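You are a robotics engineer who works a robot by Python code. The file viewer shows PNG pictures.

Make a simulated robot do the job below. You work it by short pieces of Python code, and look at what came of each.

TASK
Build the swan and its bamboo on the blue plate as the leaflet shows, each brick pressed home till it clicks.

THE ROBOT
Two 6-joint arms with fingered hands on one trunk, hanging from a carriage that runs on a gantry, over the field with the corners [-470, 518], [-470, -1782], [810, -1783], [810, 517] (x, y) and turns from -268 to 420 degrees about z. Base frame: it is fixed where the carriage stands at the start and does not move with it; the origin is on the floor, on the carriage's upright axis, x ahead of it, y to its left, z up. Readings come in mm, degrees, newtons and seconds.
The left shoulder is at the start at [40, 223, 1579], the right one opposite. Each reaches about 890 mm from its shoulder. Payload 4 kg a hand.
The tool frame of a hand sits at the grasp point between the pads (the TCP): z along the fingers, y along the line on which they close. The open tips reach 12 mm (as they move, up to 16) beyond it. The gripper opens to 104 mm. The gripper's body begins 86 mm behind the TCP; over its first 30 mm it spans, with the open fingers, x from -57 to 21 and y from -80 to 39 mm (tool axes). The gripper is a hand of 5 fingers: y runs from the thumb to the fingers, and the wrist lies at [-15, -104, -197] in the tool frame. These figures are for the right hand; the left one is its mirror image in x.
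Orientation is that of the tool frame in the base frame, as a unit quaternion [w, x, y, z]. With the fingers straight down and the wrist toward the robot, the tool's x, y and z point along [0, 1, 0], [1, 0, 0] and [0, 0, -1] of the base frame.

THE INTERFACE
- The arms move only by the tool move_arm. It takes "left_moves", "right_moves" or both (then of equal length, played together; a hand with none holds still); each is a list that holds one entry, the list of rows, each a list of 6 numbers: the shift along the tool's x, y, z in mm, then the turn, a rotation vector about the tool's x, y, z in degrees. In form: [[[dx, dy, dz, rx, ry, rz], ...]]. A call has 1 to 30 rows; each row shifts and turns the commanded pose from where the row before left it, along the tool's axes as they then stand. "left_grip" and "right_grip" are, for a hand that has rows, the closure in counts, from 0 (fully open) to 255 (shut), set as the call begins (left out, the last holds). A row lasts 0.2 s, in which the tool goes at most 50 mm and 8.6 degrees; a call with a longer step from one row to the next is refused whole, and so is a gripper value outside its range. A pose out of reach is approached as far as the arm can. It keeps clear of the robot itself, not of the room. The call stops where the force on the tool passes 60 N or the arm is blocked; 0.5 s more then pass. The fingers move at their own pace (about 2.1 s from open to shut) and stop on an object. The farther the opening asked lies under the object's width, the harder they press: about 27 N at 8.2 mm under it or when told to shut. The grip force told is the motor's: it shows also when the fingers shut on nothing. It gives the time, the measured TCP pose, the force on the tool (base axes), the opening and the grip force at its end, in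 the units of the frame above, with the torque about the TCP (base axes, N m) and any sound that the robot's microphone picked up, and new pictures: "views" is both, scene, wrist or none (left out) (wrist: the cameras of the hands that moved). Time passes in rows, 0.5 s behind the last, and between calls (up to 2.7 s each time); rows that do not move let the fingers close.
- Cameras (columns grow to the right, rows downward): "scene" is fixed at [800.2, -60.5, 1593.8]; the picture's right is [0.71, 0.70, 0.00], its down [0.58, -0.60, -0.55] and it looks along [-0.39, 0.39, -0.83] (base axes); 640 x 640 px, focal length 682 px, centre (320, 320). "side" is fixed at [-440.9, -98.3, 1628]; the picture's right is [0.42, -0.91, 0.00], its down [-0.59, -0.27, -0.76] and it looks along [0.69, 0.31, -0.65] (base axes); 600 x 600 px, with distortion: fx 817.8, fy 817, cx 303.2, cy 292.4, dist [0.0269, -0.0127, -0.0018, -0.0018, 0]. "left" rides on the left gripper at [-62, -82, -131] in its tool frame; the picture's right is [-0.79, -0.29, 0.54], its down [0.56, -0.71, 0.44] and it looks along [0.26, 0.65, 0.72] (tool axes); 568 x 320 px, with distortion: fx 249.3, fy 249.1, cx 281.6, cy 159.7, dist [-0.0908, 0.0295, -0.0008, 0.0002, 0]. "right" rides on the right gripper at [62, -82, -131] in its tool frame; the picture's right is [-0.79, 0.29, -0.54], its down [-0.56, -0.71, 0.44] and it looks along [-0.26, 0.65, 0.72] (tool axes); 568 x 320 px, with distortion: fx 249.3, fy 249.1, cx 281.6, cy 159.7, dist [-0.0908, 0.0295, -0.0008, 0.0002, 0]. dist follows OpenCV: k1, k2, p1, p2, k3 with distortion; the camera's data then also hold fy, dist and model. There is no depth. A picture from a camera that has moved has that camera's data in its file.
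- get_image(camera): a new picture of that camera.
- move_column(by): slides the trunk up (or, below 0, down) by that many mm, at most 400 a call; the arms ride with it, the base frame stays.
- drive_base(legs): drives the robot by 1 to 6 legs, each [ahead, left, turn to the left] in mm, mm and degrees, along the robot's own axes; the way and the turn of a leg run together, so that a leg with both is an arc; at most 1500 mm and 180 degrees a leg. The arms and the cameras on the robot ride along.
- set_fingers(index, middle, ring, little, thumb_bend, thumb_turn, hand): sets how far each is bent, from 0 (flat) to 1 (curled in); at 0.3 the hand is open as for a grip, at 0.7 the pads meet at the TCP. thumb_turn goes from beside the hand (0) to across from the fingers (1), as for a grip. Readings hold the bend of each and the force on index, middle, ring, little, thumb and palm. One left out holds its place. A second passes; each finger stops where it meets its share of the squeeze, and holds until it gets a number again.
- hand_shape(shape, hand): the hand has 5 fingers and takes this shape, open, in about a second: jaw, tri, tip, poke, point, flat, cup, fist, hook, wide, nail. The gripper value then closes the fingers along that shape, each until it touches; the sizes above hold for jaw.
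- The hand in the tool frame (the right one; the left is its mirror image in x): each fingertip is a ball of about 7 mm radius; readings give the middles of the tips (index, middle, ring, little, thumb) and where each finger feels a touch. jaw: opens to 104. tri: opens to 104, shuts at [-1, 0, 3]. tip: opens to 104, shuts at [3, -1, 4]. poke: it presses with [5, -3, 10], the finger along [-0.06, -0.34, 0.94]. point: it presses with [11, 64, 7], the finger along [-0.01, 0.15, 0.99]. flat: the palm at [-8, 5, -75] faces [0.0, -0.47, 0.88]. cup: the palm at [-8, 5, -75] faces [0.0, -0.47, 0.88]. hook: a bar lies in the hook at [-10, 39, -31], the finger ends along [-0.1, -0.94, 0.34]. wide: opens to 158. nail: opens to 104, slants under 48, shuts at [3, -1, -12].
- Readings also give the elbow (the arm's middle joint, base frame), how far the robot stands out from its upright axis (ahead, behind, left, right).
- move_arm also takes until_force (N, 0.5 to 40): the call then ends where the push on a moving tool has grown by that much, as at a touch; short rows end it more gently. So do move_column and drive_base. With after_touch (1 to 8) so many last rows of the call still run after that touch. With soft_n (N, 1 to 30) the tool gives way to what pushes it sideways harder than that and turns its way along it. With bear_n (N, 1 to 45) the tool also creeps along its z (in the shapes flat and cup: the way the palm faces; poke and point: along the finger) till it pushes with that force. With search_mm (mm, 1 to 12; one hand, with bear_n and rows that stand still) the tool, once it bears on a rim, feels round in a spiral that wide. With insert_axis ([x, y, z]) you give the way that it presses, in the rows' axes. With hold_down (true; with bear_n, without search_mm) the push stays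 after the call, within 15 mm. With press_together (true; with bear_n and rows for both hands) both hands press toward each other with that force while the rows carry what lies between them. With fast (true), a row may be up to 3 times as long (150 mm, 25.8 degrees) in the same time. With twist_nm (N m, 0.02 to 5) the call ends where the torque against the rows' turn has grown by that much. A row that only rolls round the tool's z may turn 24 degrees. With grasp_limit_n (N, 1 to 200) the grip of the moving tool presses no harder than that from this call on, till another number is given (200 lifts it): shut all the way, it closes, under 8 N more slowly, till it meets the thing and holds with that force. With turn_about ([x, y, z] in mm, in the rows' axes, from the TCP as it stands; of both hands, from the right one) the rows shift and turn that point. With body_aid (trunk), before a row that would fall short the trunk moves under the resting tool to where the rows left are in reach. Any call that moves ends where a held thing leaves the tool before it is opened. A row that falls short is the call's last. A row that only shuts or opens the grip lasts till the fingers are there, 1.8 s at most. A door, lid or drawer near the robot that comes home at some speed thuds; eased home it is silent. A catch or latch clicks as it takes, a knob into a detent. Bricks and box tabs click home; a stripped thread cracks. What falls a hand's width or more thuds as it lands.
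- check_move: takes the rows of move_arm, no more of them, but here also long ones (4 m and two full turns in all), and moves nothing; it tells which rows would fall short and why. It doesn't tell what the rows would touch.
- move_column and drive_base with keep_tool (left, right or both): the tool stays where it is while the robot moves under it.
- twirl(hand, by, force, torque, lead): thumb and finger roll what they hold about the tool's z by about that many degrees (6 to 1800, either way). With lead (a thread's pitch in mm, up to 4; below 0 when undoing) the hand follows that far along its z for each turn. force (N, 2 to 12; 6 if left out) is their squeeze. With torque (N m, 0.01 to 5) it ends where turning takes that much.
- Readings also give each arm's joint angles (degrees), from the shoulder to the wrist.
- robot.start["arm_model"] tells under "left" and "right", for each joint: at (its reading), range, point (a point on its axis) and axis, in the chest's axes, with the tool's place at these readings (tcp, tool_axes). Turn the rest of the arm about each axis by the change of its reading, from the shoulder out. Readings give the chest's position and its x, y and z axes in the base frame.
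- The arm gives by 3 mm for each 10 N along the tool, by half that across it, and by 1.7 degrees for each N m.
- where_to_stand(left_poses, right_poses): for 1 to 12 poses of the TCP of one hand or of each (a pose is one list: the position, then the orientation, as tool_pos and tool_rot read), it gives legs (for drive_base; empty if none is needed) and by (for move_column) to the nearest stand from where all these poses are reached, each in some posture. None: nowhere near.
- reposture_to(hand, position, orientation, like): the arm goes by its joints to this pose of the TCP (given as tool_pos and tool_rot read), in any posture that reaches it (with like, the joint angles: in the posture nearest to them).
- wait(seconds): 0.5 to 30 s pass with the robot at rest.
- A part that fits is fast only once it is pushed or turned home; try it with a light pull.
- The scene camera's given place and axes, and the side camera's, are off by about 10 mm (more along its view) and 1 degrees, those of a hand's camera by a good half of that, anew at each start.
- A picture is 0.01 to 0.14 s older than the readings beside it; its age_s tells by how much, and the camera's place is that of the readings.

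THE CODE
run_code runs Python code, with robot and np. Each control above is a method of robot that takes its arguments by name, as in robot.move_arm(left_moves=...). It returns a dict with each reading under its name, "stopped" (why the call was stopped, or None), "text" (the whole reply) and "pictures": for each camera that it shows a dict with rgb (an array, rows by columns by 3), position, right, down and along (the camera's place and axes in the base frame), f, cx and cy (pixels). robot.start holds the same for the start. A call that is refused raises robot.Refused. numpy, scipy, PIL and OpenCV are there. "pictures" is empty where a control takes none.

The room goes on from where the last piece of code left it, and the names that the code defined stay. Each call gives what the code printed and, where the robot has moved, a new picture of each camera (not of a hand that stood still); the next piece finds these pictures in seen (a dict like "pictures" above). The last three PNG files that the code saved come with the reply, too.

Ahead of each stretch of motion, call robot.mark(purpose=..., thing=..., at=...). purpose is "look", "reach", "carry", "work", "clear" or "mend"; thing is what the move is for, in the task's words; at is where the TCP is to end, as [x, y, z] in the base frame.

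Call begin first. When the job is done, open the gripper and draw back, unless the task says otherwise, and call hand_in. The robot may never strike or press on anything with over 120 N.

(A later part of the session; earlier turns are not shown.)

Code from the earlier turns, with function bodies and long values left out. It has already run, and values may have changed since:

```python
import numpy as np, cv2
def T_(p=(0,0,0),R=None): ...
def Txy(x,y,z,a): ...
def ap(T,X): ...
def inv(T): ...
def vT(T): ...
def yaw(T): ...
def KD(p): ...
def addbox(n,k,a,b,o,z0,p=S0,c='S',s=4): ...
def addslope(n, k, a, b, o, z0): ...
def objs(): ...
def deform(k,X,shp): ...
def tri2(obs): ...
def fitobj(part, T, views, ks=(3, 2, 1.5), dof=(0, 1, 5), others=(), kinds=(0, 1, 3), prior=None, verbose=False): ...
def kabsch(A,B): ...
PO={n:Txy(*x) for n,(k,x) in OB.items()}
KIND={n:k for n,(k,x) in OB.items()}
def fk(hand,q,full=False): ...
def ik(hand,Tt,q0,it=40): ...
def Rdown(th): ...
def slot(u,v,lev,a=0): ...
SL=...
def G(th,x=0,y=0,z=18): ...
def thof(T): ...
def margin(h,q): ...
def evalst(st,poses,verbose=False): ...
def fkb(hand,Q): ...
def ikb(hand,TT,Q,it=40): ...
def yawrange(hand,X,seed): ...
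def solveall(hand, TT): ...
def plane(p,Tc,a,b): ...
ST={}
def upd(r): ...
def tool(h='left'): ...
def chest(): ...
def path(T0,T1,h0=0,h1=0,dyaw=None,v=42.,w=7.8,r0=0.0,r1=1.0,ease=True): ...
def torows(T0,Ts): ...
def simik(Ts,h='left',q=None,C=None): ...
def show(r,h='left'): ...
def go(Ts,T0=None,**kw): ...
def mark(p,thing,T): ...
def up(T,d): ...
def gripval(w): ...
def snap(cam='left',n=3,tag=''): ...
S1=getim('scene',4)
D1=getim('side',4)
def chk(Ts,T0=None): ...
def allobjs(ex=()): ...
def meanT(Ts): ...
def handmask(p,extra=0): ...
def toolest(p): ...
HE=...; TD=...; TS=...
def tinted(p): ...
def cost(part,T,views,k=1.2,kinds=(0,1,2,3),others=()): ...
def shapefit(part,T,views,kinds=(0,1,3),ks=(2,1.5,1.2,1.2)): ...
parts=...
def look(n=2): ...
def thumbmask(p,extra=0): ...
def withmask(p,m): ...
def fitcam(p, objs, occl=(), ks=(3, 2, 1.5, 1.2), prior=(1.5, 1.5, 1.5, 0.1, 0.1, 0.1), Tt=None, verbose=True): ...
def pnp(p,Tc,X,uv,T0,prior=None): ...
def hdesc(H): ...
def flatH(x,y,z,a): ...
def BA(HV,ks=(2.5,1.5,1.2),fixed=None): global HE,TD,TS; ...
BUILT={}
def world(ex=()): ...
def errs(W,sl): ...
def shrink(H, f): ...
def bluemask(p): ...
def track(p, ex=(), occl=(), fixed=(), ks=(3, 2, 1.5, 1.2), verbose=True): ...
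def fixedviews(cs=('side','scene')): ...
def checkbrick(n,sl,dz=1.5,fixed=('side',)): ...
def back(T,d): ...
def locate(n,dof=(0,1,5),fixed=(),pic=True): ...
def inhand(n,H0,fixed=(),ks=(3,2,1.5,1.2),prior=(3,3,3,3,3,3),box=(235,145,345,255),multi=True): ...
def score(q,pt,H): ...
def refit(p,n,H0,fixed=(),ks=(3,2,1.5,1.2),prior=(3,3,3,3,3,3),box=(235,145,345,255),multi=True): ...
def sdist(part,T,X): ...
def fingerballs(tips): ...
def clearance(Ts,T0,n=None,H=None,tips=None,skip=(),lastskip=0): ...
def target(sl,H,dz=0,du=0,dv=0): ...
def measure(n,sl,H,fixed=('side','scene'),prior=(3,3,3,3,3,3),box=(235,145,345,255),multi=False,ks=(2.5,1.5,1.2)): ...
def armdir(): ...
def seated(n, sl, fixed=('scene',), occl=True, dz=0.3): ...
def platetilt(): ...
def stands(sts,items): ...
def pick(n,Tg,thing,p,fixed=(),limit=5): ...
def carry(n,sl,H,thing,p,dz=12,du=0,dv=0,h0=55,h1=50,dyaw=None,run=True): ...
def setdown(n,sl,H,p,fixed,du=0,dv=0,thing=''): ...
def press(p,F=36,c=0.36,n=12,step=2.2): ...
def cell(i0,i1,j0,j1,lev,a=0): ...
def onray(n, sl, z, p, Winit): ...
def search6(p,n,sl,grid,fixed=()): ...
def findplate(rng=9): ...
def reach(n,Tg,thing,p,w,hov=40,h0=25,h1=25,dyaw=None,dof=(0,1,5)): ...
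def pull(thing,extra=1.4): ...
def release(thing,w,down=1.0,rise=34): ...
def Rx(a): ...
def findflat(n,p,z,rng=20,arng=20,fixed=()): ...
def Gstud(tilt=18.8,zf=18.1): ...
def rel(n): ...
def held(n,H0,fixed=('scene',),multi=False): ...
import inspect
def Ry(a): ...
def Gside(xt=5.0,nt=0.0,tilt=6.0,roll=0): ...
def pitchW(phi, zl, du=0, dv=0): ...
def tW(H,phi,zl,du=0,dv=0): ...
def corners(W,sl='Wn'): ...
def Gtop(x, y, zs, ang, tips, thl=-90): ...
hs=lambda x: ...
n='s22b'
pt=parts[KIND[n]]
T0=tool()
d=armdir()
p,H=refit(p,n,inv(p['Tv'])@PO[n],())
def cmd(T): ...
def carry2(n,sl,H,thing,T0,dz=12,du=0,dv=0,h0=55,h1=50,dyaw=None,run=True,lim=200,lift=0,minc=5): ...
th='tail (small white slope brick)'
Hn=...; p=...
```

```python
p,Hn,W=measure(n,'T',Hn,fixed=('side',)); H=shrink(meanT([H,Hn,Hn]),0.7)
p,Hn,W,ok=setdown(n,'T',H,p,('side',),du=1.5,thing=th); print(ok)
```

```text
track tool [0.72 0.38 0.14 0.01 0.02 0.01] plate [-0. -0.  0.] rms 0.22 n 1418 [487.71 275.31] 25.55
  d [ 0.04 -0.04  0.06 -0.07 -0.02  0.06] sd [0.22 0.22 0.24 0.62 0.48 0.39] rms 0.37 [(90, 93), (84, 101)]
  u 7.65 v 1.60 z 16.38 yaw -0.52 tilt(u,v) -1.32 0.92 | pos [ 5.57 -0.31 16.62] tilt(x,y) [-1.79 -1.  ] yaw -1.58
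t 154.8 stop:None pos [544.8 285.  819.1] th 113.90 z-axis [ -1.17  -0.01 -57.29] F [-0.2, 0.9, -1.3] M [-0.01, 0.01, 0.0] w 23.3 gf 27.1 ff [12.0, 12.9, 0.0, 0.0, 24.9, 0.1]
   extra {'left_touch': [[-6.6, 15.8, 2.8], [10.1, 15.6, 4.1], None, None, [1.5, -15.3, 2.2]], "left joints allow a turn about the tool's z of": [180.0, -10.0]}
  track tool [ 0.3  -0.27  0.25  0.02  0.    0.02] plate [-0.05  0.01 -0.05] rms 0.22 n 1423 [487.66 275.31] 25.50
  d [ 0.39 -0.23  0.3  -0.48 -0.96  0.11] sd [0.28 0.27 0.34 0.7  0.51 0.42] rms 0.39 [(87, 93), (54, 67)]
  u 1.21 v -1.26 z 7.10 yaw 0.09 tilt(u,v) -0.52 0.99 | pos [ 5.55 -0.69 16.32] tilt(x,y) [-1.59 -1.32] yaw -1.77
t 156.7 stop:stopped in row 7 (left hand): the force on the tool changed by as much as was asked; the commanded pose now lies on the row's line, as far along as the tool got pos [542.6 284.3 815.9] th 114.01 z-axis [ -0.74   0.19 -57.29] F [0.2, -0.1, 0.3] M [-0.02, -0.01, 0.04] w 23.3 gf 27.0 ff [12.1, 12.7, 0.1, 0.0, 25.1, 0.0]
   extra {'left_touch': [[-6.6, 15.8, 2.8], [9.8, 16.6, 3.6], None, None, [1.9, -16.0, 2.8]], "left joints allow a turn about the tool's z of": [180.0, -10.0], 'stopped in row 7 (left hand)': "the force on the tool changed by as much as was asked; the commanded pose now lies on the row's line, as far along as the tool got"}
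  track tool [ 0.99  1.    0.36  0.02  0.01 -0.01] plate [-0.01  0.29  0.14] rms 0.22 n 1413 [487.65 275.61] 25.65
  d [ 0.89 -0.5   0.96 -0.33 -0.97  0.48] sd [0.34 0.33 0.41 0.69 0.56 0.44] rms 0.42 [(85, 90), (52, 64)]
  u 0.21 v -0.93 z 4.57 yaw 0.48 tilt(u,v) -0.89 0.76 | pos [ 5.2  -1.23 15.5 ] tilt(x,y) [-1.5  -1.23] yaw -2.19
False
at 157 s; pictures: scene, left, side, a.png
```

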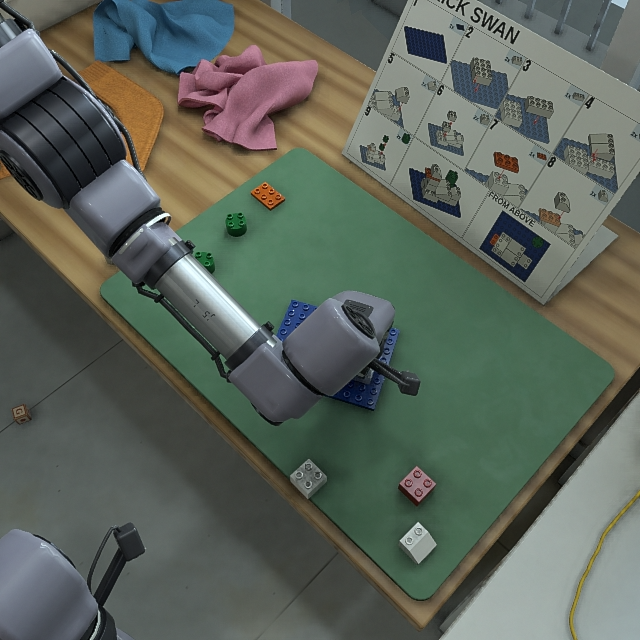

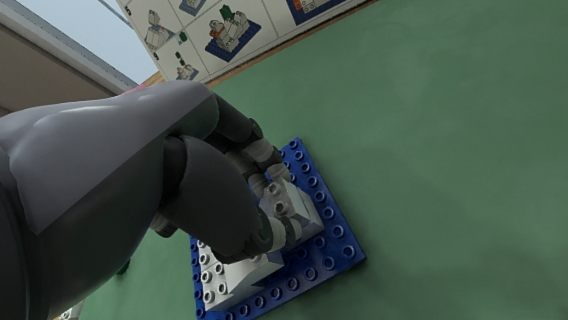

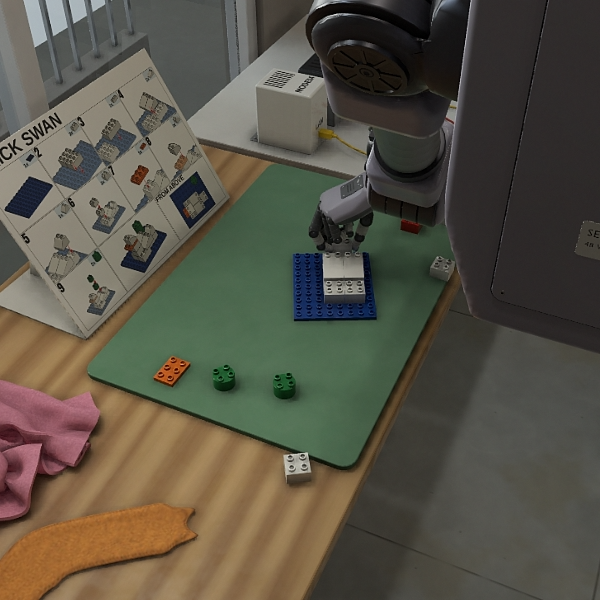

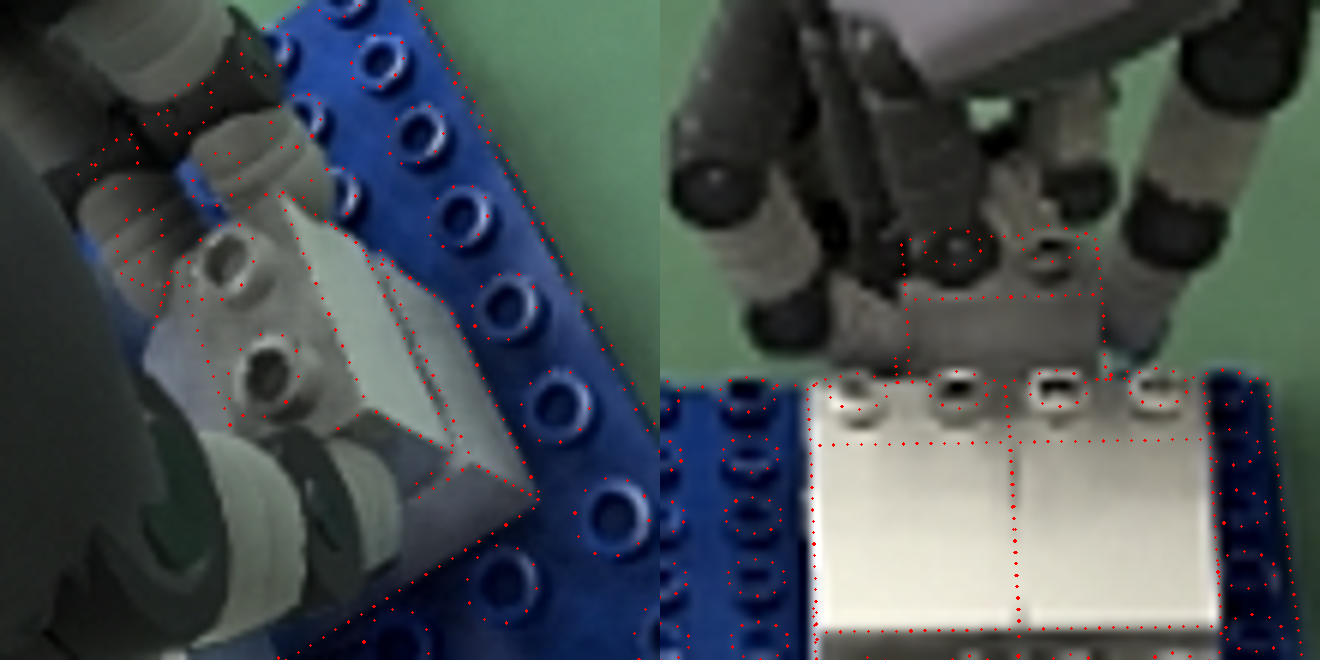

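```python
def press2(p,F=30,du=0,dv=0,c=0.36,n=12,step=2.0):
    T0=p['Tv']; d=armdir(); sh=PO['plate'][:3,:3]@np.array([du,dv,0])
    Ts=[T_(sh+[0,0,-0.6])@T0]+[T_(sh-d*c*step*k+[0,0,-0.6-step*k])@T0 for k in range(1,n+1)]
    r=go(Ts,T0,until_force=F); print(ST['left_fingertips']); print('HEARD',r.get('heard')); return r
r=press2(p,30,du=0.2,dv=0.7)
p,W=seated(n,'T',fixed=('side',),dz=1.0)
```

```text
t 159.5 stop:stopped in row 11 (left hand): the force on the tool changed by as much as was asked; the commanded pose now lies on the row's line, as far along as the tool got pos [541.5 283.6 809.7] th 114.24 z-axis [ -0.57   0.46 -57.3 ] F [-0.8, -0.7, 3.0] M [0.02, 0.0, 0.02] w 24.4 gf 26.7 ff [11.4, 14.1, 0.0, 0.1, 25.8, 0.0]
   extra {'left_touch': [[-6.6, 14.9, 2.5], [10.6, 14.6, 2.8], None, None, [0.7, -15.5, 2.8]], "left joints allow a turn about the tool's z of": [180.0, -10.0], 'heard': 'click', 'stopped in row 11 (left hand)': "the force on the tool changed by as much as was asked; the commanded pose now lies on the row's line, as far along as the tool got"}
[[-6.8, 20.3, 3.3], [9.9, 19.0, 3.1], [26.6, -4.2, -66.3], [42.2, -6.9, -69.4], [1.2, -20.7, 2.9]]
HEARD click
  track tool [ 1.5   1.1   0.26  0.05 -0.03  0.01] plate [-0.46 -0.21 -0.33] rms 0.24 n 1413 [487.2 275.4] 25.32
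  d [ 0.66 -0.69 -0.61 -0.6  -1.41  0.52] sd [0.34 0.32 0.35 0.73 0.67 0.45] rms 0.37 [(79, 90), (49, 61)]
  u 0.30 v -0.91 z 0.39 yaw 0.53 tilt(u,v) -1.02 1.14 | pos [ 5.79 -2.05 13.75] tilt(x,y) [-1.34 -1.81] yaw -1.75
at 159 s; pictures: scene, left, side, a.png
```

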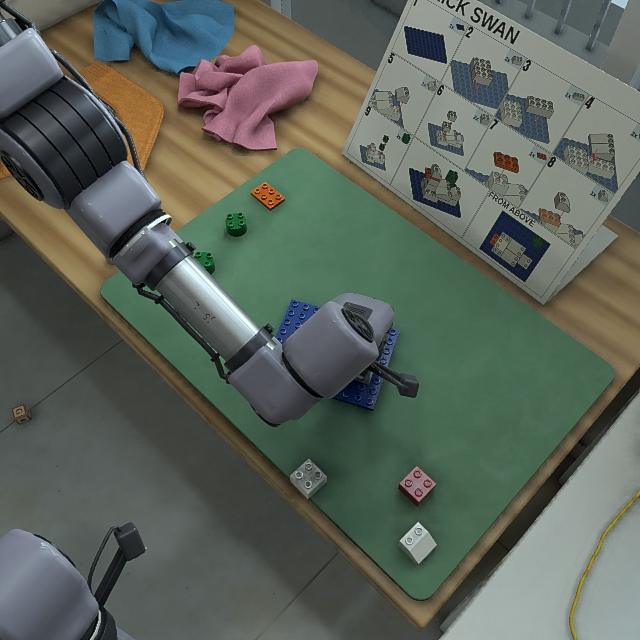

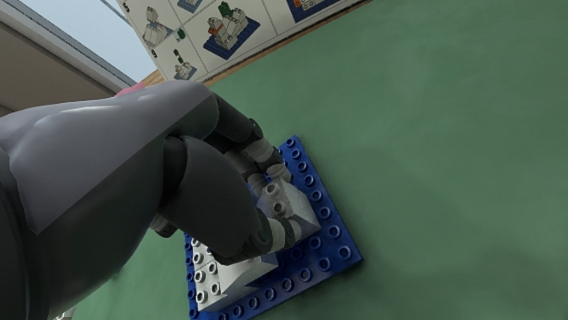

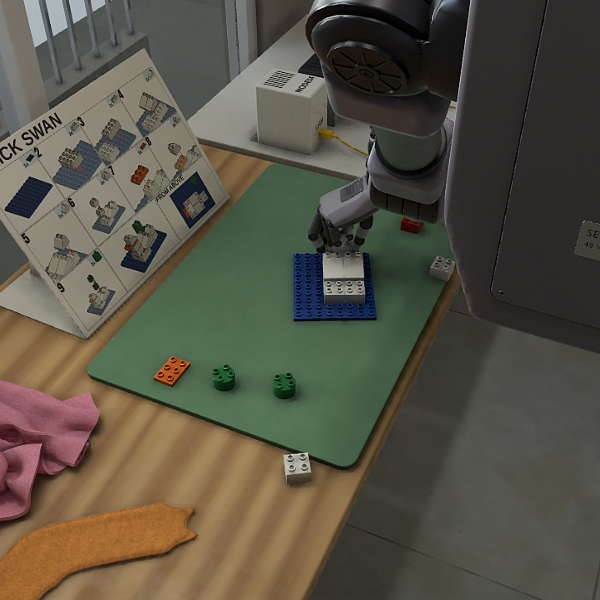

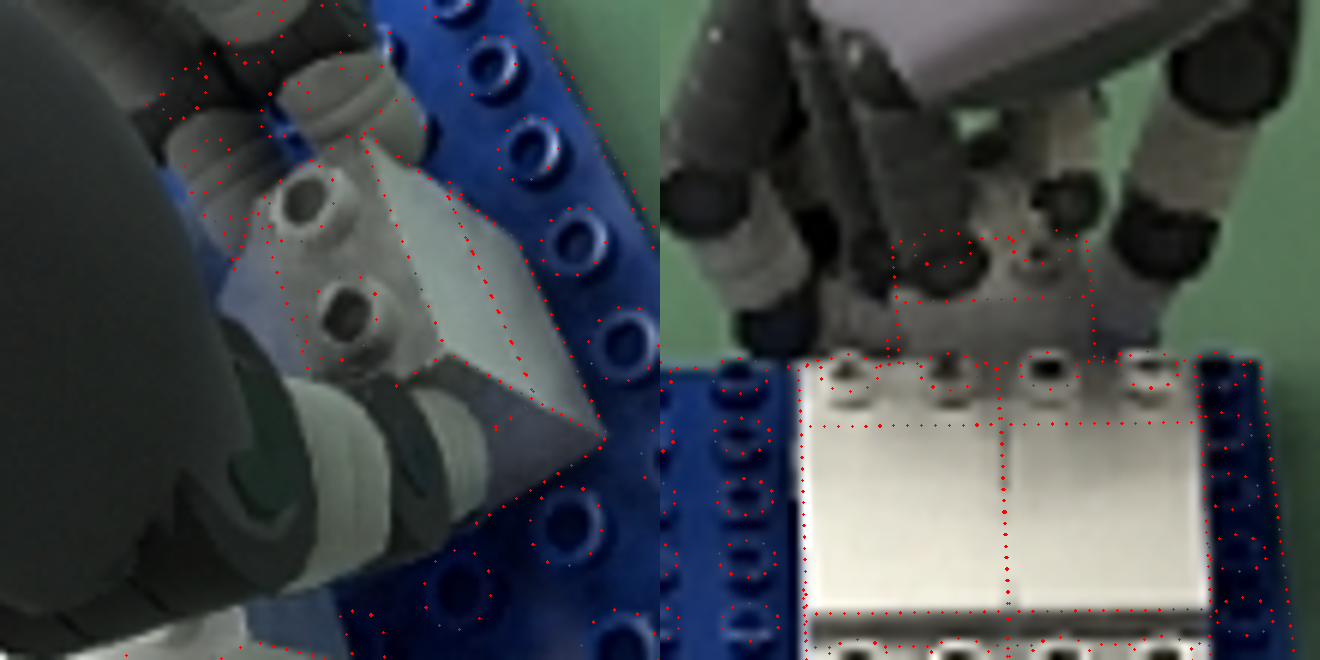

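```python
BUILT['T']='s22b'
print('pull',pull(th))
p=look(); fv=fixedviews(); track(p,ex=(),occl=[],fixed=fv)
n='b22b'; pt=parts[KIND[n]]
for thl in (180,0):
    GN=G(thl,0,0,17.3)@T_((-1.0,0.7,0)); Tg=PO[n]@GN; print(thl,thof(Tg))
    T0=p['Tv']; Ts=path(up(T0,30),back(Tg,34),25,25,dyaw=thof(Tg)-thof(T0)); chk(Ts+[Tg],T0)
```

```text
t 160.5 stop:None pos [539.2 285.9 811.6] th 114.12 z-axis [ -0.88   0.28 -57.29] F [0.2, 0.5, -0.3] M [0.03, 0.02, -0.01] w 24.3 gf 26.3 ff [11.5, 13.6, 0.1, 0.0, 25.0, 0.0]
   extra {'left_mean force': [0.1, -0.17, -0.46], 'left_touch': [[-6.3, 15.4, 2.5], [10.0, 14.2, 2.5], None, None, [1.3, -16.2, 3.5]], 'right_mean force': [0.06, 0.15, -0.18], "left joints allow a turn about the tool's z of": [180.0, -10.0]}
pull -0.46
  track tool [ 2.5  -0.04  1.95 -0.01  0.01  0.16] plate [-1.14  0.57  0.19] rms 0.35 n 1354 [486.06 275.97] 25.51
180 122.56033705775643
  rows 13 every row is in reach
  ik: end [-36.  -8.  98. -38. -84. 131.] err 0.0 step 21 margin 12 q6min 84
0 -57.43966294224359
  rows 25 every row is in reach
  ik: end [-53.  34. 110.  71. -35. -78.] err 0.0 step 20 margin 7 q6min 24
at 161 s; pictures: scene, side
```

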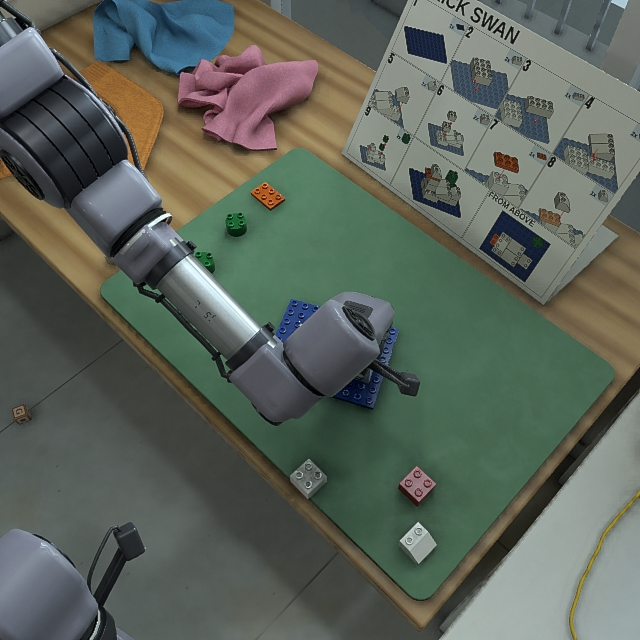

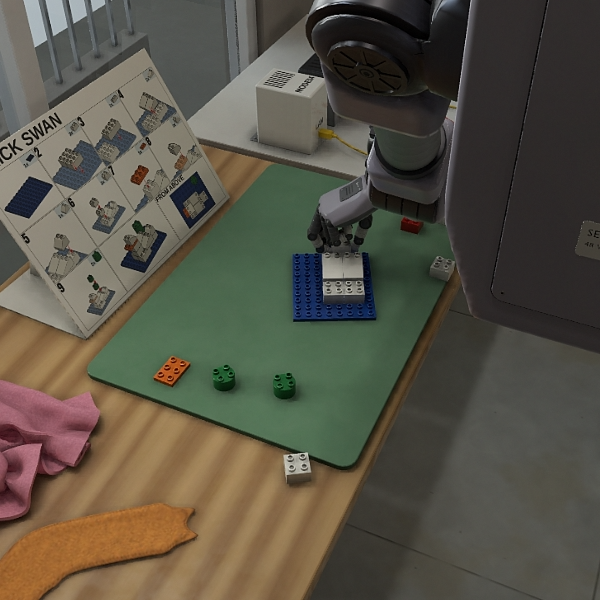

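```python
P=PO['plate']
items=[('b22a89',PO['b22a']@G(90)),('b22a-1',PO['b22a']@G(0)),('b22b123',PO['b22b']@G(180)),('N1_115',P@SL['N1']@G(90)),('N2_25',P@SL['N2']@G(0)),('or88',PO['or']@G(90,z=12)),('or-2',PO['or']@G(0,z=12)),('O115',P@SL['O']@G(90)),('O-65',P@SL['O']@G(-90)),('s22a88',PO['s22a']@G(-90)),('s22a-92',PO['s22a']@G(90)),('g1',PO['g1']@G(0)),('g2',PO['g2']@G(0)),('G25',P@SL['G1']@G(0)),('G115',P@SL['G1']@G(90))]
stands([(47,-149,1411,0),(130,-149,1411,0),(200,-149,1411,0),(200,-250,1411,0),(250,-149,1411,0),(150,-200,1411,-15),(200,-200,1411,-15)],items)
```

```text
['b22a89', 'b22a-1', 'b22b123', 'N1_115', 'N2_25', 'or88', 'or-2', 'O115', 'O-65', 's22a88', 's22a-92', 'g1', 'g2', 'G25', 'G115']
(47, -149, 1411, 0) 2(q2 -8,q6 -67) 23(q2 0,q6 -40) 14(q2 -8,q6 -84) 22(q2 2,q6 -92) 36(q2 13,q6 -50) 30(q2 29,q6 -60) -4(q2 52,q6 -5) 15(q2 2,q6 -99) 40(q2 33,q6 -74) -18(q2 -4,q6 -61) -26(q2 9,q6 -77) 24(q2 13,q6 -35) 23(q2 24,q6 -41) 28(q2 21,q6 -38) 17(q2 10,q6 -76)
(130, -149, 1411, 0) 12(q2 -10,q6 -76) 23(q2 0,q6 -43) 14(q2 -8,q6 -76) 19(q2 2,q6 -95) 37(q2 16,q6 -47) 18(q2 31,q6 -53) -3(q2 47,q6 4) 13(q2 2,q6 -101) 44(q2 42,q6 -63) -7(q2 -4,q6 -51) -16(q2 11,q6 -83) 12(q2 16,q6 -27) 11(q2 26,q6 -34) 27(q2 25,q6 -37) 28(q2 12,q6 -86)
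(200, -149, 1411, 0) 10(q2 -12,q6 -77) 23(q2 0,q6 -43) 9(q2 -8,q6 -67) 19(q2 3,q6 -95) 28(q2 18,q6 -41) 8(q2 31,q6 -46) -34(q2 40,q6 24) 13(q2 3,q6 -101) 32(q2 51,q6 -49) 12(q2 -5,q6 -67) -7(q2 11,q6 -72) 4(q2 20,q6 -22) 3(q2 28,q6 -29) 22(q2 28,q6 -32) 26(q2 14,q6 -88)
(200, -250, 1411, 0) 22(q2 0,q6 -75) 30(q2 16,q6 -40) 8(q2 10,q6 -68) 22(q2 18,q6 -92) 21(q2 37,q6 -31) 11(q2 41,q6 -34) -3(q2 54,q6 -45) 16(q2 20,q6 -98) 36(q2 61,q6 -51) 8(q2 3,q6 -61) -14(q2 18,q6 -78) 3(q2 37,q6 -19) 4(q2 42,q6 -20) 13(q2 39,q6 -23) 34(q2 25,q6 -80)
(250, -149, 1411, 0) 9(q2 -13,q6 -76) 24(q2 1,q6 -41) 3(q2 -7,q6 -61) 20(q2 3,q6 -94) 20(q2 20,q6 -35) 3(q2 31,q6 -40) -33(q2 53,q6 -32) 15(q2 3,q6 -99) 20(q2 58,q6 -37) 16(q2 -6,q6 -73) 17(q2 13,q6 -81) -2(q2 22,q6 -22) -3(q2 29,q6 -27) 17(q2 30,q6 -27) 25(q2 16,q6 -89)
(150, -200, 1411, -15) 29(q2 6,q6 -83) 24(q2 21,q6 -34) 6(q2 0,q6 -72) 17(q2 24,q6 -97) 14(q2 40,q6 -33) 2(q2 34,q6 -39) -38(q2 49,q6 -38) 11(q2 28,q6 -103) 12(q2 76,q6 -27) 17(q2 11,q6 -68) -13(q2 27,q6 -78) -3(q2 26,q6 -27) -6(q2 31,q6 -29) 7(q2 42,q6 -17) 29(q2 32,q6 -85)
(200, -200, 1411, -15) 28(q2 5,q6 -84) 21(q2 21,q6 -31) 1(q2 -1,q6 -64) 19(q2 24,q6 -95) 6(q2 39,q6 -30) -3(q2 31,q6 -34) -37(q2 45,q6 -43) 13(q2 28,q6 -101) -4(q2 79,q6 -25) 34(q2 11,q6 -75) -4(q2 29,q6 -76) -12(q2 25,q6 -28) -14(q2 30,q6 -28) 3(q2 44,q6 -13) 30(q2 34,q6 -84)
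at 161 s; pictures: none, as the robot has not moved
```

```python
items=[('b22b123',up(PO['b22b']@G(180),30)),('N1',P@SL['N1']@G(90)),('b22a89',PO['b22a']@G(90)),('N2',P@SL['N2']@G(90)),('or88',up(PO['or']@G(90,z=12),25)),('O115',P@SL['O']@G(90)),('s22a88',PO['s22a']@G(-90)),('H115',up(P@SL['H']@G(-90),15)),('g1',up(PO['g1']@G(90),25)),('g2',up(PO['g2']@G(90),25)),('G115',P@SL['G1']@G(90))]
stands([(x,y,1411,a) for x,y,a in [(150,-200,-5),(150,-200,-10),(180,-200,-5),(180,-200,-10),(180,-230,-5),(170,-170,-10),(200,-200,-5),(150,-150,-15),(180,-150,-10),(180,-150,-15)]],items)
```

```text
['b22b123', 'N1', 'b22a89', 'N2', 'or88', 'O115', 's22a88', 'H115', 'g1', 'g2', 'G115']
(150, -200, 1411, -5) 8(q2 1,q6 -77) 18(q2 14,q6 -96) 21(q2 -1,q6 -78) 15(q2 15,q6 -99) 4(q2 42,q6 -46) 11(q2 16,q6 -103) -2(q2 3,q6 -48) 8(q2 17,q6 -106) 21(q2 18,q6 -93) 9(q2 38,q6 -88) 29(q2 23,q6 -85)
(150, -200, 1411, -10) 5(q2 0,q6 -76) 17(q2 19,q6 -97) 25(q2 2,q6 -81) 14(q2 20,q6 -100) 0(q2 40,q6 -43) 10(q2 21,q6 -104) 3(q2 7,q6 -62) 7(q2 24,q6 -107) 17(q2 21,q6 -91) 2(q2 41,q6 -83) 29(q2 28,q6 -85)
(180, -200, 1411, -5) 4(q2 0,q6 -73) 18(q2 15,q6 -96) 20(q2 -2,q6 -79) 15(q2 16,q6 -99) 1(q2 41,q6 -43) 12(q2 16,q6 -102) 12(q2 2,q6 -65) 8(q2 18,q6 -106) 18(q2 18,q6 -89) 7(q2 38,q6 -85) 28(q2 24,q6 -86)
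(180, -200, 1411, -10) 2(q2 0,q6 -72) 18(q2 19,q6 -96) 24(q2 1,q6 -82) 14(q2 21,q6 -100) -7(q2 39,q6 -41) 11(q2 22,q6 -103) 23(q2 6,q6 -69) 8(q2 25,q6 -106) 13(q2 20,q6 -87) 0(q2 40,q6 -79) 28(q2 29,q6 -86)
(180, -230, 1411, -5) 4(q2 6,q6 -73) 20(q2 19,q6 -94) 24(q2 1,q6 -78) 17(q2 21,q6 -97) 1(q2 44,q6 -39) 13(q2 22,q6 -101) 10(q2 5,q6 -63) 10(q2 24,q6 -104) 17(q2 24,q6 -87) 7(q2 43,q6 -80) 31(q2 27,q6 -83)
(170, -170, 1411, -10) 4(q2 -5,q6 -73) 16(q2 15,q6 -98) 21(q2 -1,q6 -82) 12(q2 16,q6 -102) -4(q2 36,q6 -46) 9(q2 16,q6 -105) 18(q2 4,q6 -69) 5(q2 18,q6 -109) 16(q2 14,q6 -90) 2(q2 35,q6 -85) 25(q2 25,q6 -89)
(200, -200, 1411, -5) 2(q2 0,q6 -70) 19(q2 15,q6 -95) 20(q2 -2,q6 -79) 15(q2 16,q6 -99) -2(q2 40,q6 -41) 12(q2 17,q6 -102) 22(q2 2,q6 -69) 8(q2 19,q6 -106) 15(q2 18,q6 -87) 5(q2 38,q6 -82) 28(q2 25,q6 -86)
(150, -150, 1411, -15) 4(q2 -9,q6 -74) 14(q2 16,q6 -100) 23(q2 0,q6 -85) 10(q2 17,q6 -104) -8(q2 33,q6 -48) 7(q2 18,q6 -107) 18(q2 6,q6 -71) 3(q2 20,q6 -111) 15(q2 12,q6 -92) -2(q2 33,q6 -85) 24(q2 27,q6 -90)
(180, -150, 1411, -10) 3(q2 -10,q6 -71) 15(q2 11,q6 -99) 18(q2 -4,q6 -82) 12(q2 12,q6 -102) -5(q2 33,q6 -47) 9(q2 12,q6 -105) 23(q2 2,q6 -72) 5(q2 14,q6 -109) 16(q2 9,q6 -90) 2(q2 31,q6 -87) 24(q2 23,q6 -90)
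(180, -150, 1411, -15) 1(q2 -11,q6 -70) 14(q2 16,q6 -100) 22(q2 0,q6 -85) 11(q2 17,q6 -103) -14(q2 31,q6 -45) 8(q2 17,q6 -106) 29(q2 6,q6 -75) 4(q2 20,q6 -110) 11(q2 10,q6 -88) -2(q2 32,q6 -82) 24(q2 28,q6 -90)
at 161 s; pictures: none, as the robot has not moved
```

```python
n='b22b'; pt=parts[KIND[n]]
GN=G(180,0,0,17.6)@T_((-1.0,0.7,0)); Tg=PO[n]@GN
T0=tool(); eu=PO['plate'][:3,0]
mark('clear','tail (small white slope brick)',up(T0,30))
Tr=[up(T0,-2),up(T0,-2),up(T0,-2),T_(eu*1.5+[0,0,6])@T0,T_(eu*2.5+[0,0,20])@T0,T_(eu*0+[0,0,38])@T0]
Ts=path(Tr[-1],back(Tg,36),12,45); clearance(Tr+Ts,T0,tips=[[-8,28,4],[10,28,4],0,0,[0,-28,3]],skip=('s22b',))
print(np.array([np.r_[T[:3,3],thof(T)] for T in Ts]).round(1))
if chk(Tr+Ts,T0):
    go(Tr[:5],T0,left_grip=gripval(43))
    mark('reach','first neck brick (white 2x2)',Tg); go(Tr[5:]+Ts,Tr[4]); print(ST['left_fingertips'],ST['left_joint angles'])
    p,W=locate(n,dof=(0,1,5),fixed=[(S1,TS),(D1,TD)]); print(W[:3,3],yaw(W),PO[n][:3,3],yaw(PO[n]))
```

```text
clearance (fingers, load): {'b24': (7.3, 1000.0), 's23a': (4.0, 1000.0), 's23b': (12.1, 1000.0)}
[[521.4 281.1 853.4 114.5]
 [484.3 271.2 855.3 115.3]
 [447.2 261.2 855.8 116.1]
 [410.  251.2 855.5 116.9]
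 [372.9 241.3 854.6 117.6]
 [335.8 231.3 853.1 118.4]
 [298.7 221.3 850.9 119.2]
 [261.7 211.4 847.9 120. ]
 [224.8 201.5 843.8 120.8]
 [188.1 191.7 837.8 121.5]
 [152.5 182.1 827.1 122.3]
 [140.  178.7 814.2 122.6]]
  rows 18 every row is in reach
  ik: end [-39.  -9. 106. -39. -89. 127.] err 0.0 step 12 margin 11 q6min 80
t 162.0 stop:None pos [542.1 285.9 831.9] th 114.12 z-axis [ -0.86   0.17 -57.29] F [-0.2, 0.5, -0.1] M [0.0, 0.01, 0.02] w 44.5 gf 0.1 ff [0.0, 0.1, 0.1, 0.0, 0.1, 0.0]
   extra {"left joints allow a turn about the tool's z of": [180.0, -10.0]}
t 165.0 stop:None pos [140.1 177.1 818.3] th 122.41 z-axis [ -0.03   0.11 -57.3 ] F [0.1, -0.4, -0.2] M [-0.02, 0.01, 0.02] w 44.5 gf 0.0 ff [0.0, 0.0, 0.0, 0.0, 0.0, 0.1]
   extra {'left hand out of reach, approached as far as the arm can': "row 13 (row 13: the arm would meet the robot's body; short by 3.0 mm and 0.0 degrees)", "left joints allow a turn about the tool's z of": [0.0, -40.0]}
[[-7.9, 28.3, 4.1], [10.0, 28.8, 2.6], [26.0, -6.6, -55.7], [42.0, -8.6, -62.1], [-0.1, -30.3, 2.5]] [-38.6, -9.6, 0.0, 107.1, -39.8, -88.8, 126.2]
  cam d [-0.22 -0.13 -0.33 -0.03 -0.02 -0.02] sd [0.12 0.1  0.19 0.05 0.06 0.04] rms 0.24 n 373
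  d [-0.03  0.03 -0.3 ] sd [0.08 0.07 0.28] rms 0.26 [(116, 120), (141, 144), (133, 143)]
  in tool: pos [ 0.86  0.75 57.51] tilt(x,y) [ 0.15 -0.16] yaw 0.02
[139.53 177.64 760.63] -57.73606521776579 [139.56 177.62 760.63] -57.43966294224359
at 165 s; pictures: scene, left, side, a.png
```

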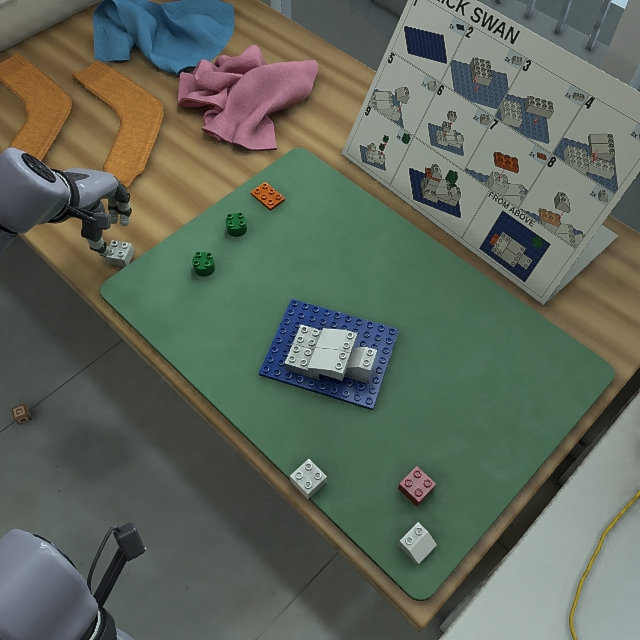

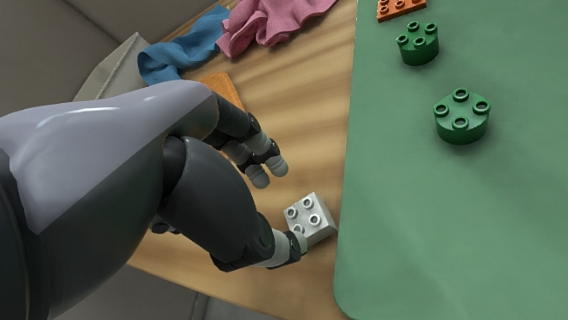

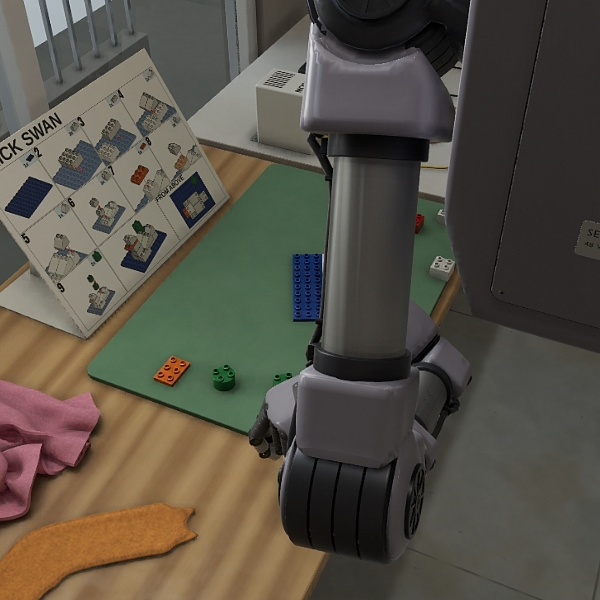

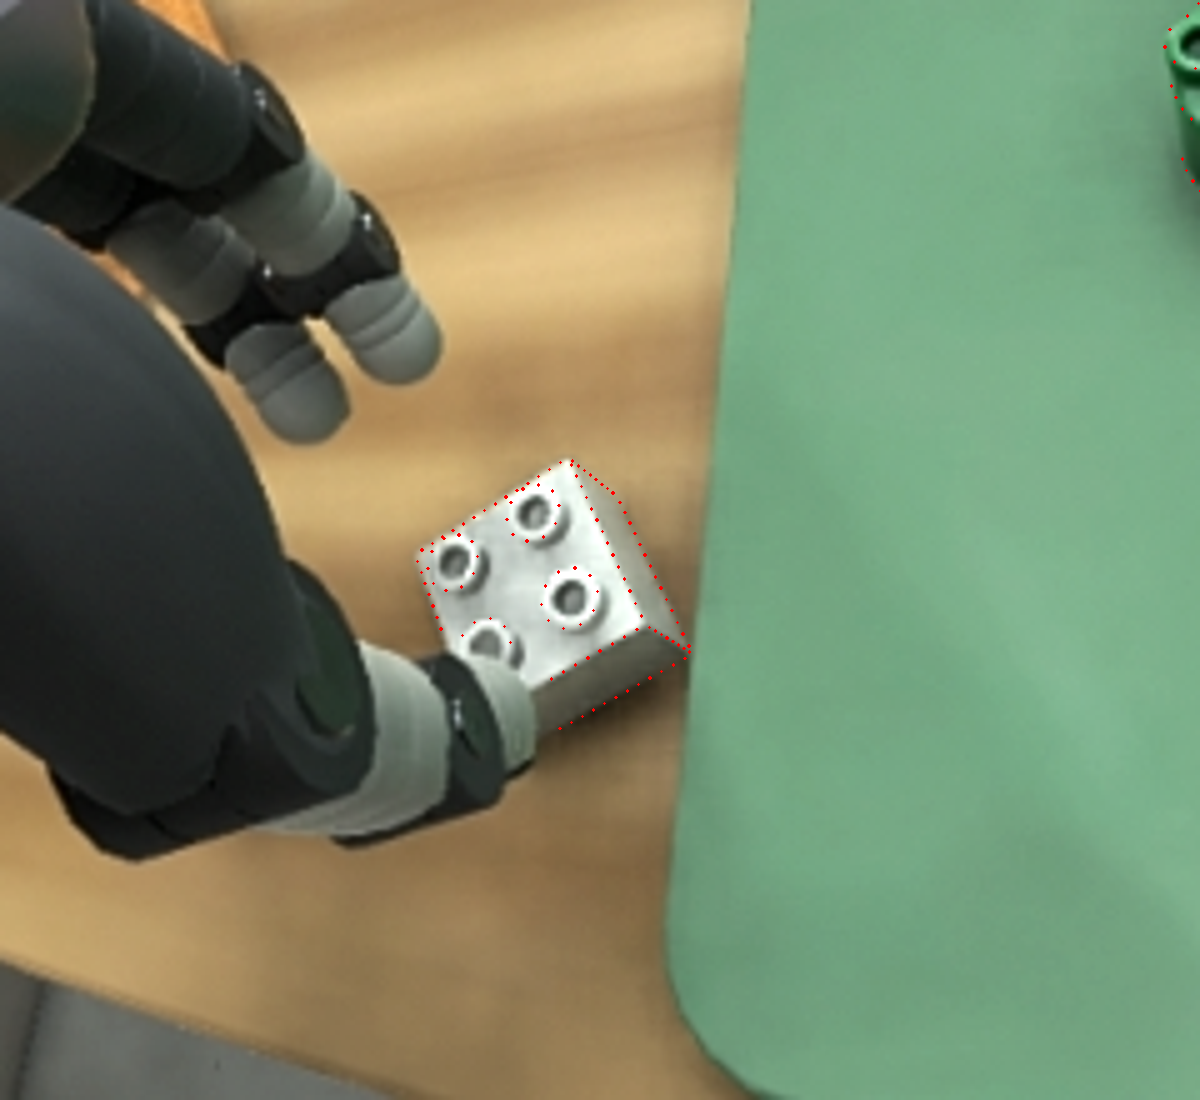

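```python
PO[n]=W; Tg=PO[n]@GN; T0=p['Tv']
Ts=path(T0,Tg,v=14); rows=torows(T0,Ts); print(robot.check_move(left_moves=[rows])['text'][:600]); simik(Ts)
Tt=target('N1',inv(GN),13,du=-6); Tc_=path(Tg,Tt,75,70,r0=.08,r1=.92); rows=torows(T0,Ts+Tc_); print(robot.check_move(left_moves=[rows])['text'][:600]); simik(Ts+Tc_)
print(ST['left_elbow'])
```

```text
every row is in reach
left fingertips at the last pose, as now bent (base frame): [[135.0, 209.0, 774.0], [119.0, 200.0, 775.0], [125.0, 162.0, 834.0], [112.0, 151.0, 840.0], [159.0, 156.0, 775.0]]
  ik: end [-36.  -8.  98. -38. -84. 131.] err 0.0 step 3 margin 14 q6min 84
left hand would fall short: row 9, 10, 11, 12, 13, 14, 15, 16 (row 9: joint 5 at its end (1 is at the shoulder); short by 19.0 mm and 5.0 degrees; another posture of the arm reaches the last pose; with body_aid the robot looks for a place from which the rows are in reach)
left fingertips at the last pose, as now bent (base frame): [[432.0, 244.0, 822.0], [439.0, 227.0, 823.0], [478.0, 229.0, 882.0], [487.0, 215.0, 888.0], [488.0, 262.0, 823.0]]
  ik: end [  30.   14.   45.   23. -112.  172.] err 105.0 step 15 margin 0 q6min 84
[-96.4, 15.4, 1128.1]
at 165 s; pictures: scene, side
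```

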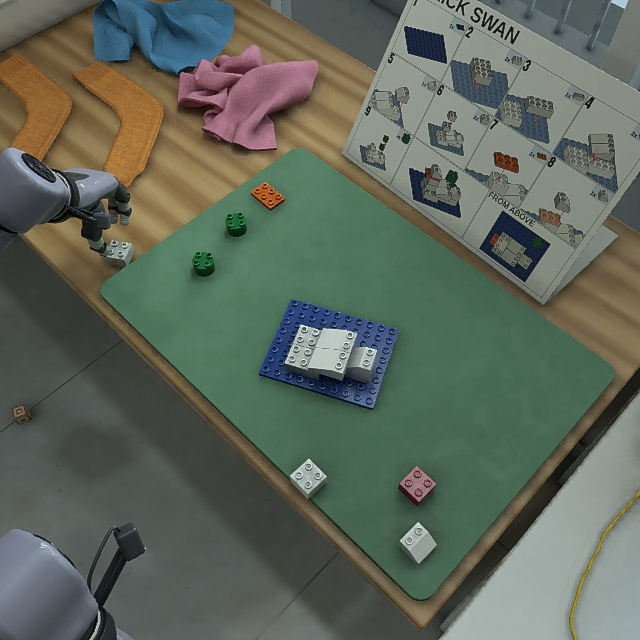

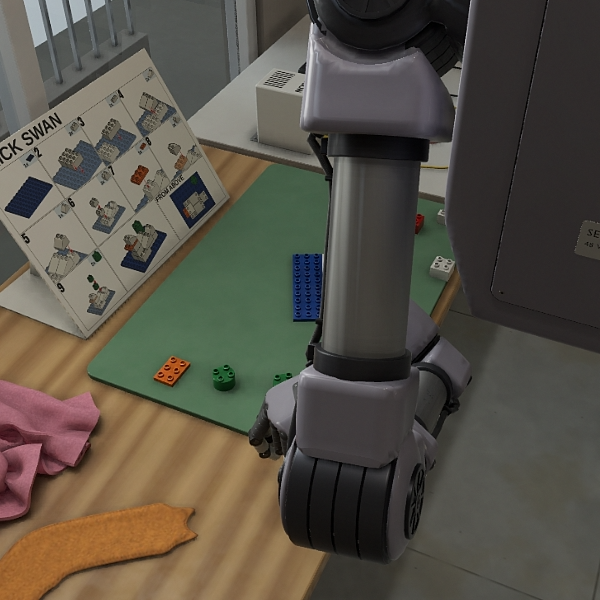

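```python
PO[n]=PO[n]@Txy(0,0,0,90); GN=G(90,0,0,17.6)@T_((-1.0,0.7,0)); Tg=PO[n]@GN; print(thof(Tg))
th='first neck brick (white 2x2)'
mark('reach',th,Tg)
go(path(T0,up(Tg,1.5),v=14),T0,left_grip=gripval(40.5)); print(ST['left_fingertips'])
p=look(); p['Tv']=fitcam(p,world((n,)),occl=[(pt,PO[n])],prior=(.7,.7,.7,.1,.1,.1))
q=withmask(p,thumbmask(p)); W=fitobj(pt,PO[n],[(q,p['Tv']@HE)],ks=(2,1.5,1.2),verbose=True)
print(ap(inv(W)@p['Tv'],np.array(ST['left_fingertips'])[[0,1,4]]).round(1),vT(inv(p['Tv'])@W@GN).round(1))
```

```text
122.26393478223417
t 166.2 stop:None pos [142.8 180.5 777.3] th 122.41 z-axis [ -0.03   0.11 -57.3 ] F [0.1, -0.2, 0.6] M [-0.02, 0.04, 0.01] w 41.7 gf 0.1 ff [0.0, 0.1, 0.1, 0.1, 0.0, 0.0]
   extra {"left joints allow a turn about the tool's z of": [110.0, -50.0]}
[[-7.3, 27.1, 4.2], [9.9, 28.5, 2.4], [26.0, -6.6, -55.7], [42.3, -10.4, -62.4], [0.4, -27.9, 2.6]]
  cam d [-0.87  0.12  0.48 -0.04 -0.02  0.01] sd [0.13 0.29 0.39 0.09 0.07 0.06] rms 0.34 n 126
  d [-0.38 -0.39  0.07] sd [0.11 0.11 0.39] rms 0.24 [(88, 91)]
[[ 10.9  28.2  13.4]
 [ -6.3  29.6  15.2]
 [  3.2 -26.8  14.9]] [ 2.6 -0.4 -0.   0.1  0.  -0. ]
at 166 s; pictures: scene, left, side
```

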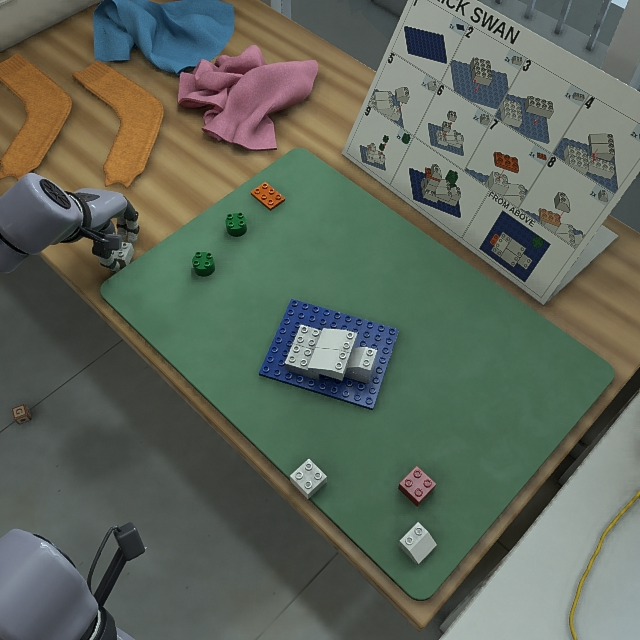

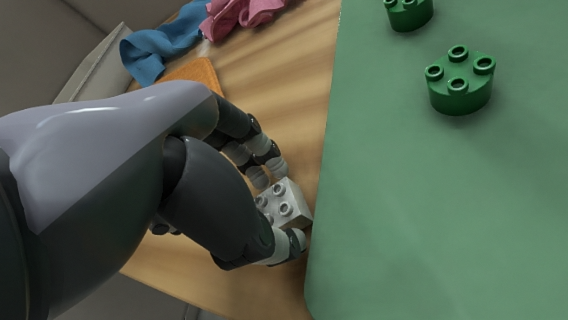

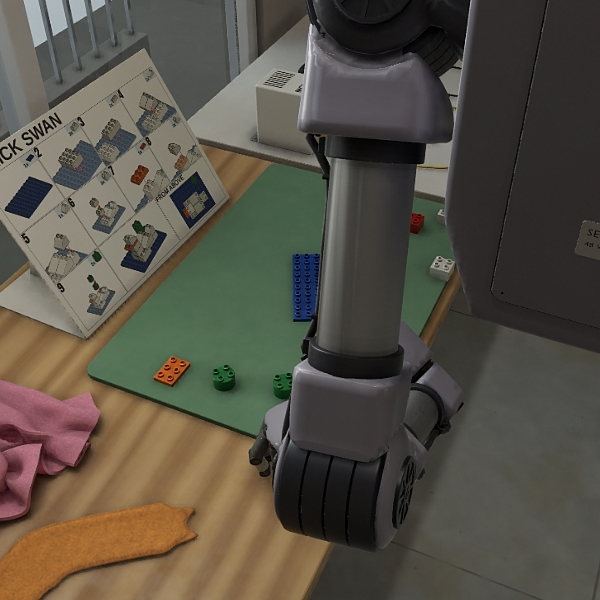

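```python
PO[n]=W; GN=G(90,0,0,19.3)@T_((-0.8,0.7,0)); Tg=PO[n]@GN
p,H=pick(n,Tg,th,p)
print(ap(inv(H),np.array(ST['left_fingertips'])[[0,1,4]]).round(1))
fv=fixedviews(); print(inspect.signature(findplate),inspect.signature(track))
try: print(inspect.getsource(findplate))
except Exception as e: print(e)
```

```text
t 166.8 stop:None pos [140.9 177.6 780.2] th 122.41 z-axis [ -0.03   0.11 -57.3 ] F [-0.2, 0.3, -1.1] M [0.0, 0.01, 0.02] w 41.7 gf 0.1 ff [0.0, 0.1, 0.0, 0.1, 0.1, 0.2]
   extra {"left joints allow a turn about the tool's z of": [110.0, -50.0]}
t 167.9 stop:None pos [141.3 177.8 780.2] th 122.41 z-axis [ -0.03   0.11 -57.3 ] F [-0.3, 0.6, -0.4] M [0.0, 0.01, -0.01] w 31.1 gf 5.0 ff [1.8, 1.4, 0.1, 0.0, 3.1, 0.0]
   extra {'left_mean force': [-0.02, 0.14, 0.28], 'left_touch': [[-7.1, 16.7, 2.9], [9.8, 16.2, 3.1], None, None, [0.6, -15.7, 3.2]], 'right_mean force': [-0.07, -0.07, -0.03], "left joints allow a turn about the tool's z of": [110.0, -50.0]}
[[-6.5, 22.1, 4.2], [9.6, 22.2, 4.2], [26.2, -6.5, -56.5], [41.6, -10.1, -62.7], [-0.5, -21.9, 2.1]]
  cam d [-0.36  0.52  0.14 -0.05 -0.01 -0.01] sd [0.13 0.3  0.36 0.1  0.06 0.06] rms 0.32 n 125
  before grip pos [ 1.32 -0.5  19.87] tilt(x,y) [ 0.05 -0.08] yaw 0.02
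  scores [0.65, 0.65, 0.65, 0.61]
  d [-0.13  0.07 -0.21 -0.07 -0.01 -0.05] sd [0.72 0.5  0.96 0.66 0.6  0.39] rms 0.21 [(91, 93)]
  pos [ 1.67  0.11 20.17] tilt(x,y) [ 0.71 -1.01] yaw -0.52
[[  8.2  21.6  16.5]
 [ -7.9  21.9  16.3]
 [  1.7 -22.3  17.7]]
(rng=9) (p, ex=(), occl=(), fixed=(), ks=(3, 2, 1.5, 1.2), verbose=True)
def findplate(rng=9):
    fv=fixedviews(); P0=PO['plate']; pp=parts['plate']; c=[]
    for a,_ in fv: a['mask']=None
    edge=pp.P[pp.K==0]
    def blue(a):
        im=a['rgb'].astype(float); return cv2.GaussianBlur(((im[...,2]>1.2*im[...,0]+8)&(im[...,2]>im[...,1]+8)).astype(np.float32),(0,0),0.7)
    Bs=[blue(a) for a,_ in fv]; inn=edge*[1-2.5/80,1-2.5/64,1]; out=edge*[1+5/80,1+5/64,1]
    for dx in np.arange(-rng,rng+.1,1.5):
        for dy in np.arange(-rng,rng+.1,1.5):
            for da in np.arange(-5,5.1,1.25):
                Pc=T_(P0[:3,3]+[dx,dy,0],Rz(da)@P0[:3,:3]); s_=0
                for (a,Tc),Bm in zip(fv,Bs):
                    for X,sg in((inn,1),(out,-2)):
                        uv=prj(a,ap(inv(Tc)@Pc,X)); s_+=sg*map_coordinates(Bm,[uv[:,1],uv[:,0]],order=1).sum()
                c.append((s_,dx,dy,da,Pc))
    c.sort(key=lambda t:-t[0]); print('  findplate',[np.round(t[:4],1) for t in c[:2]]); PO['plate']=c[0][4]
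at 168 s; pictures: scene, left, side, a.png
```

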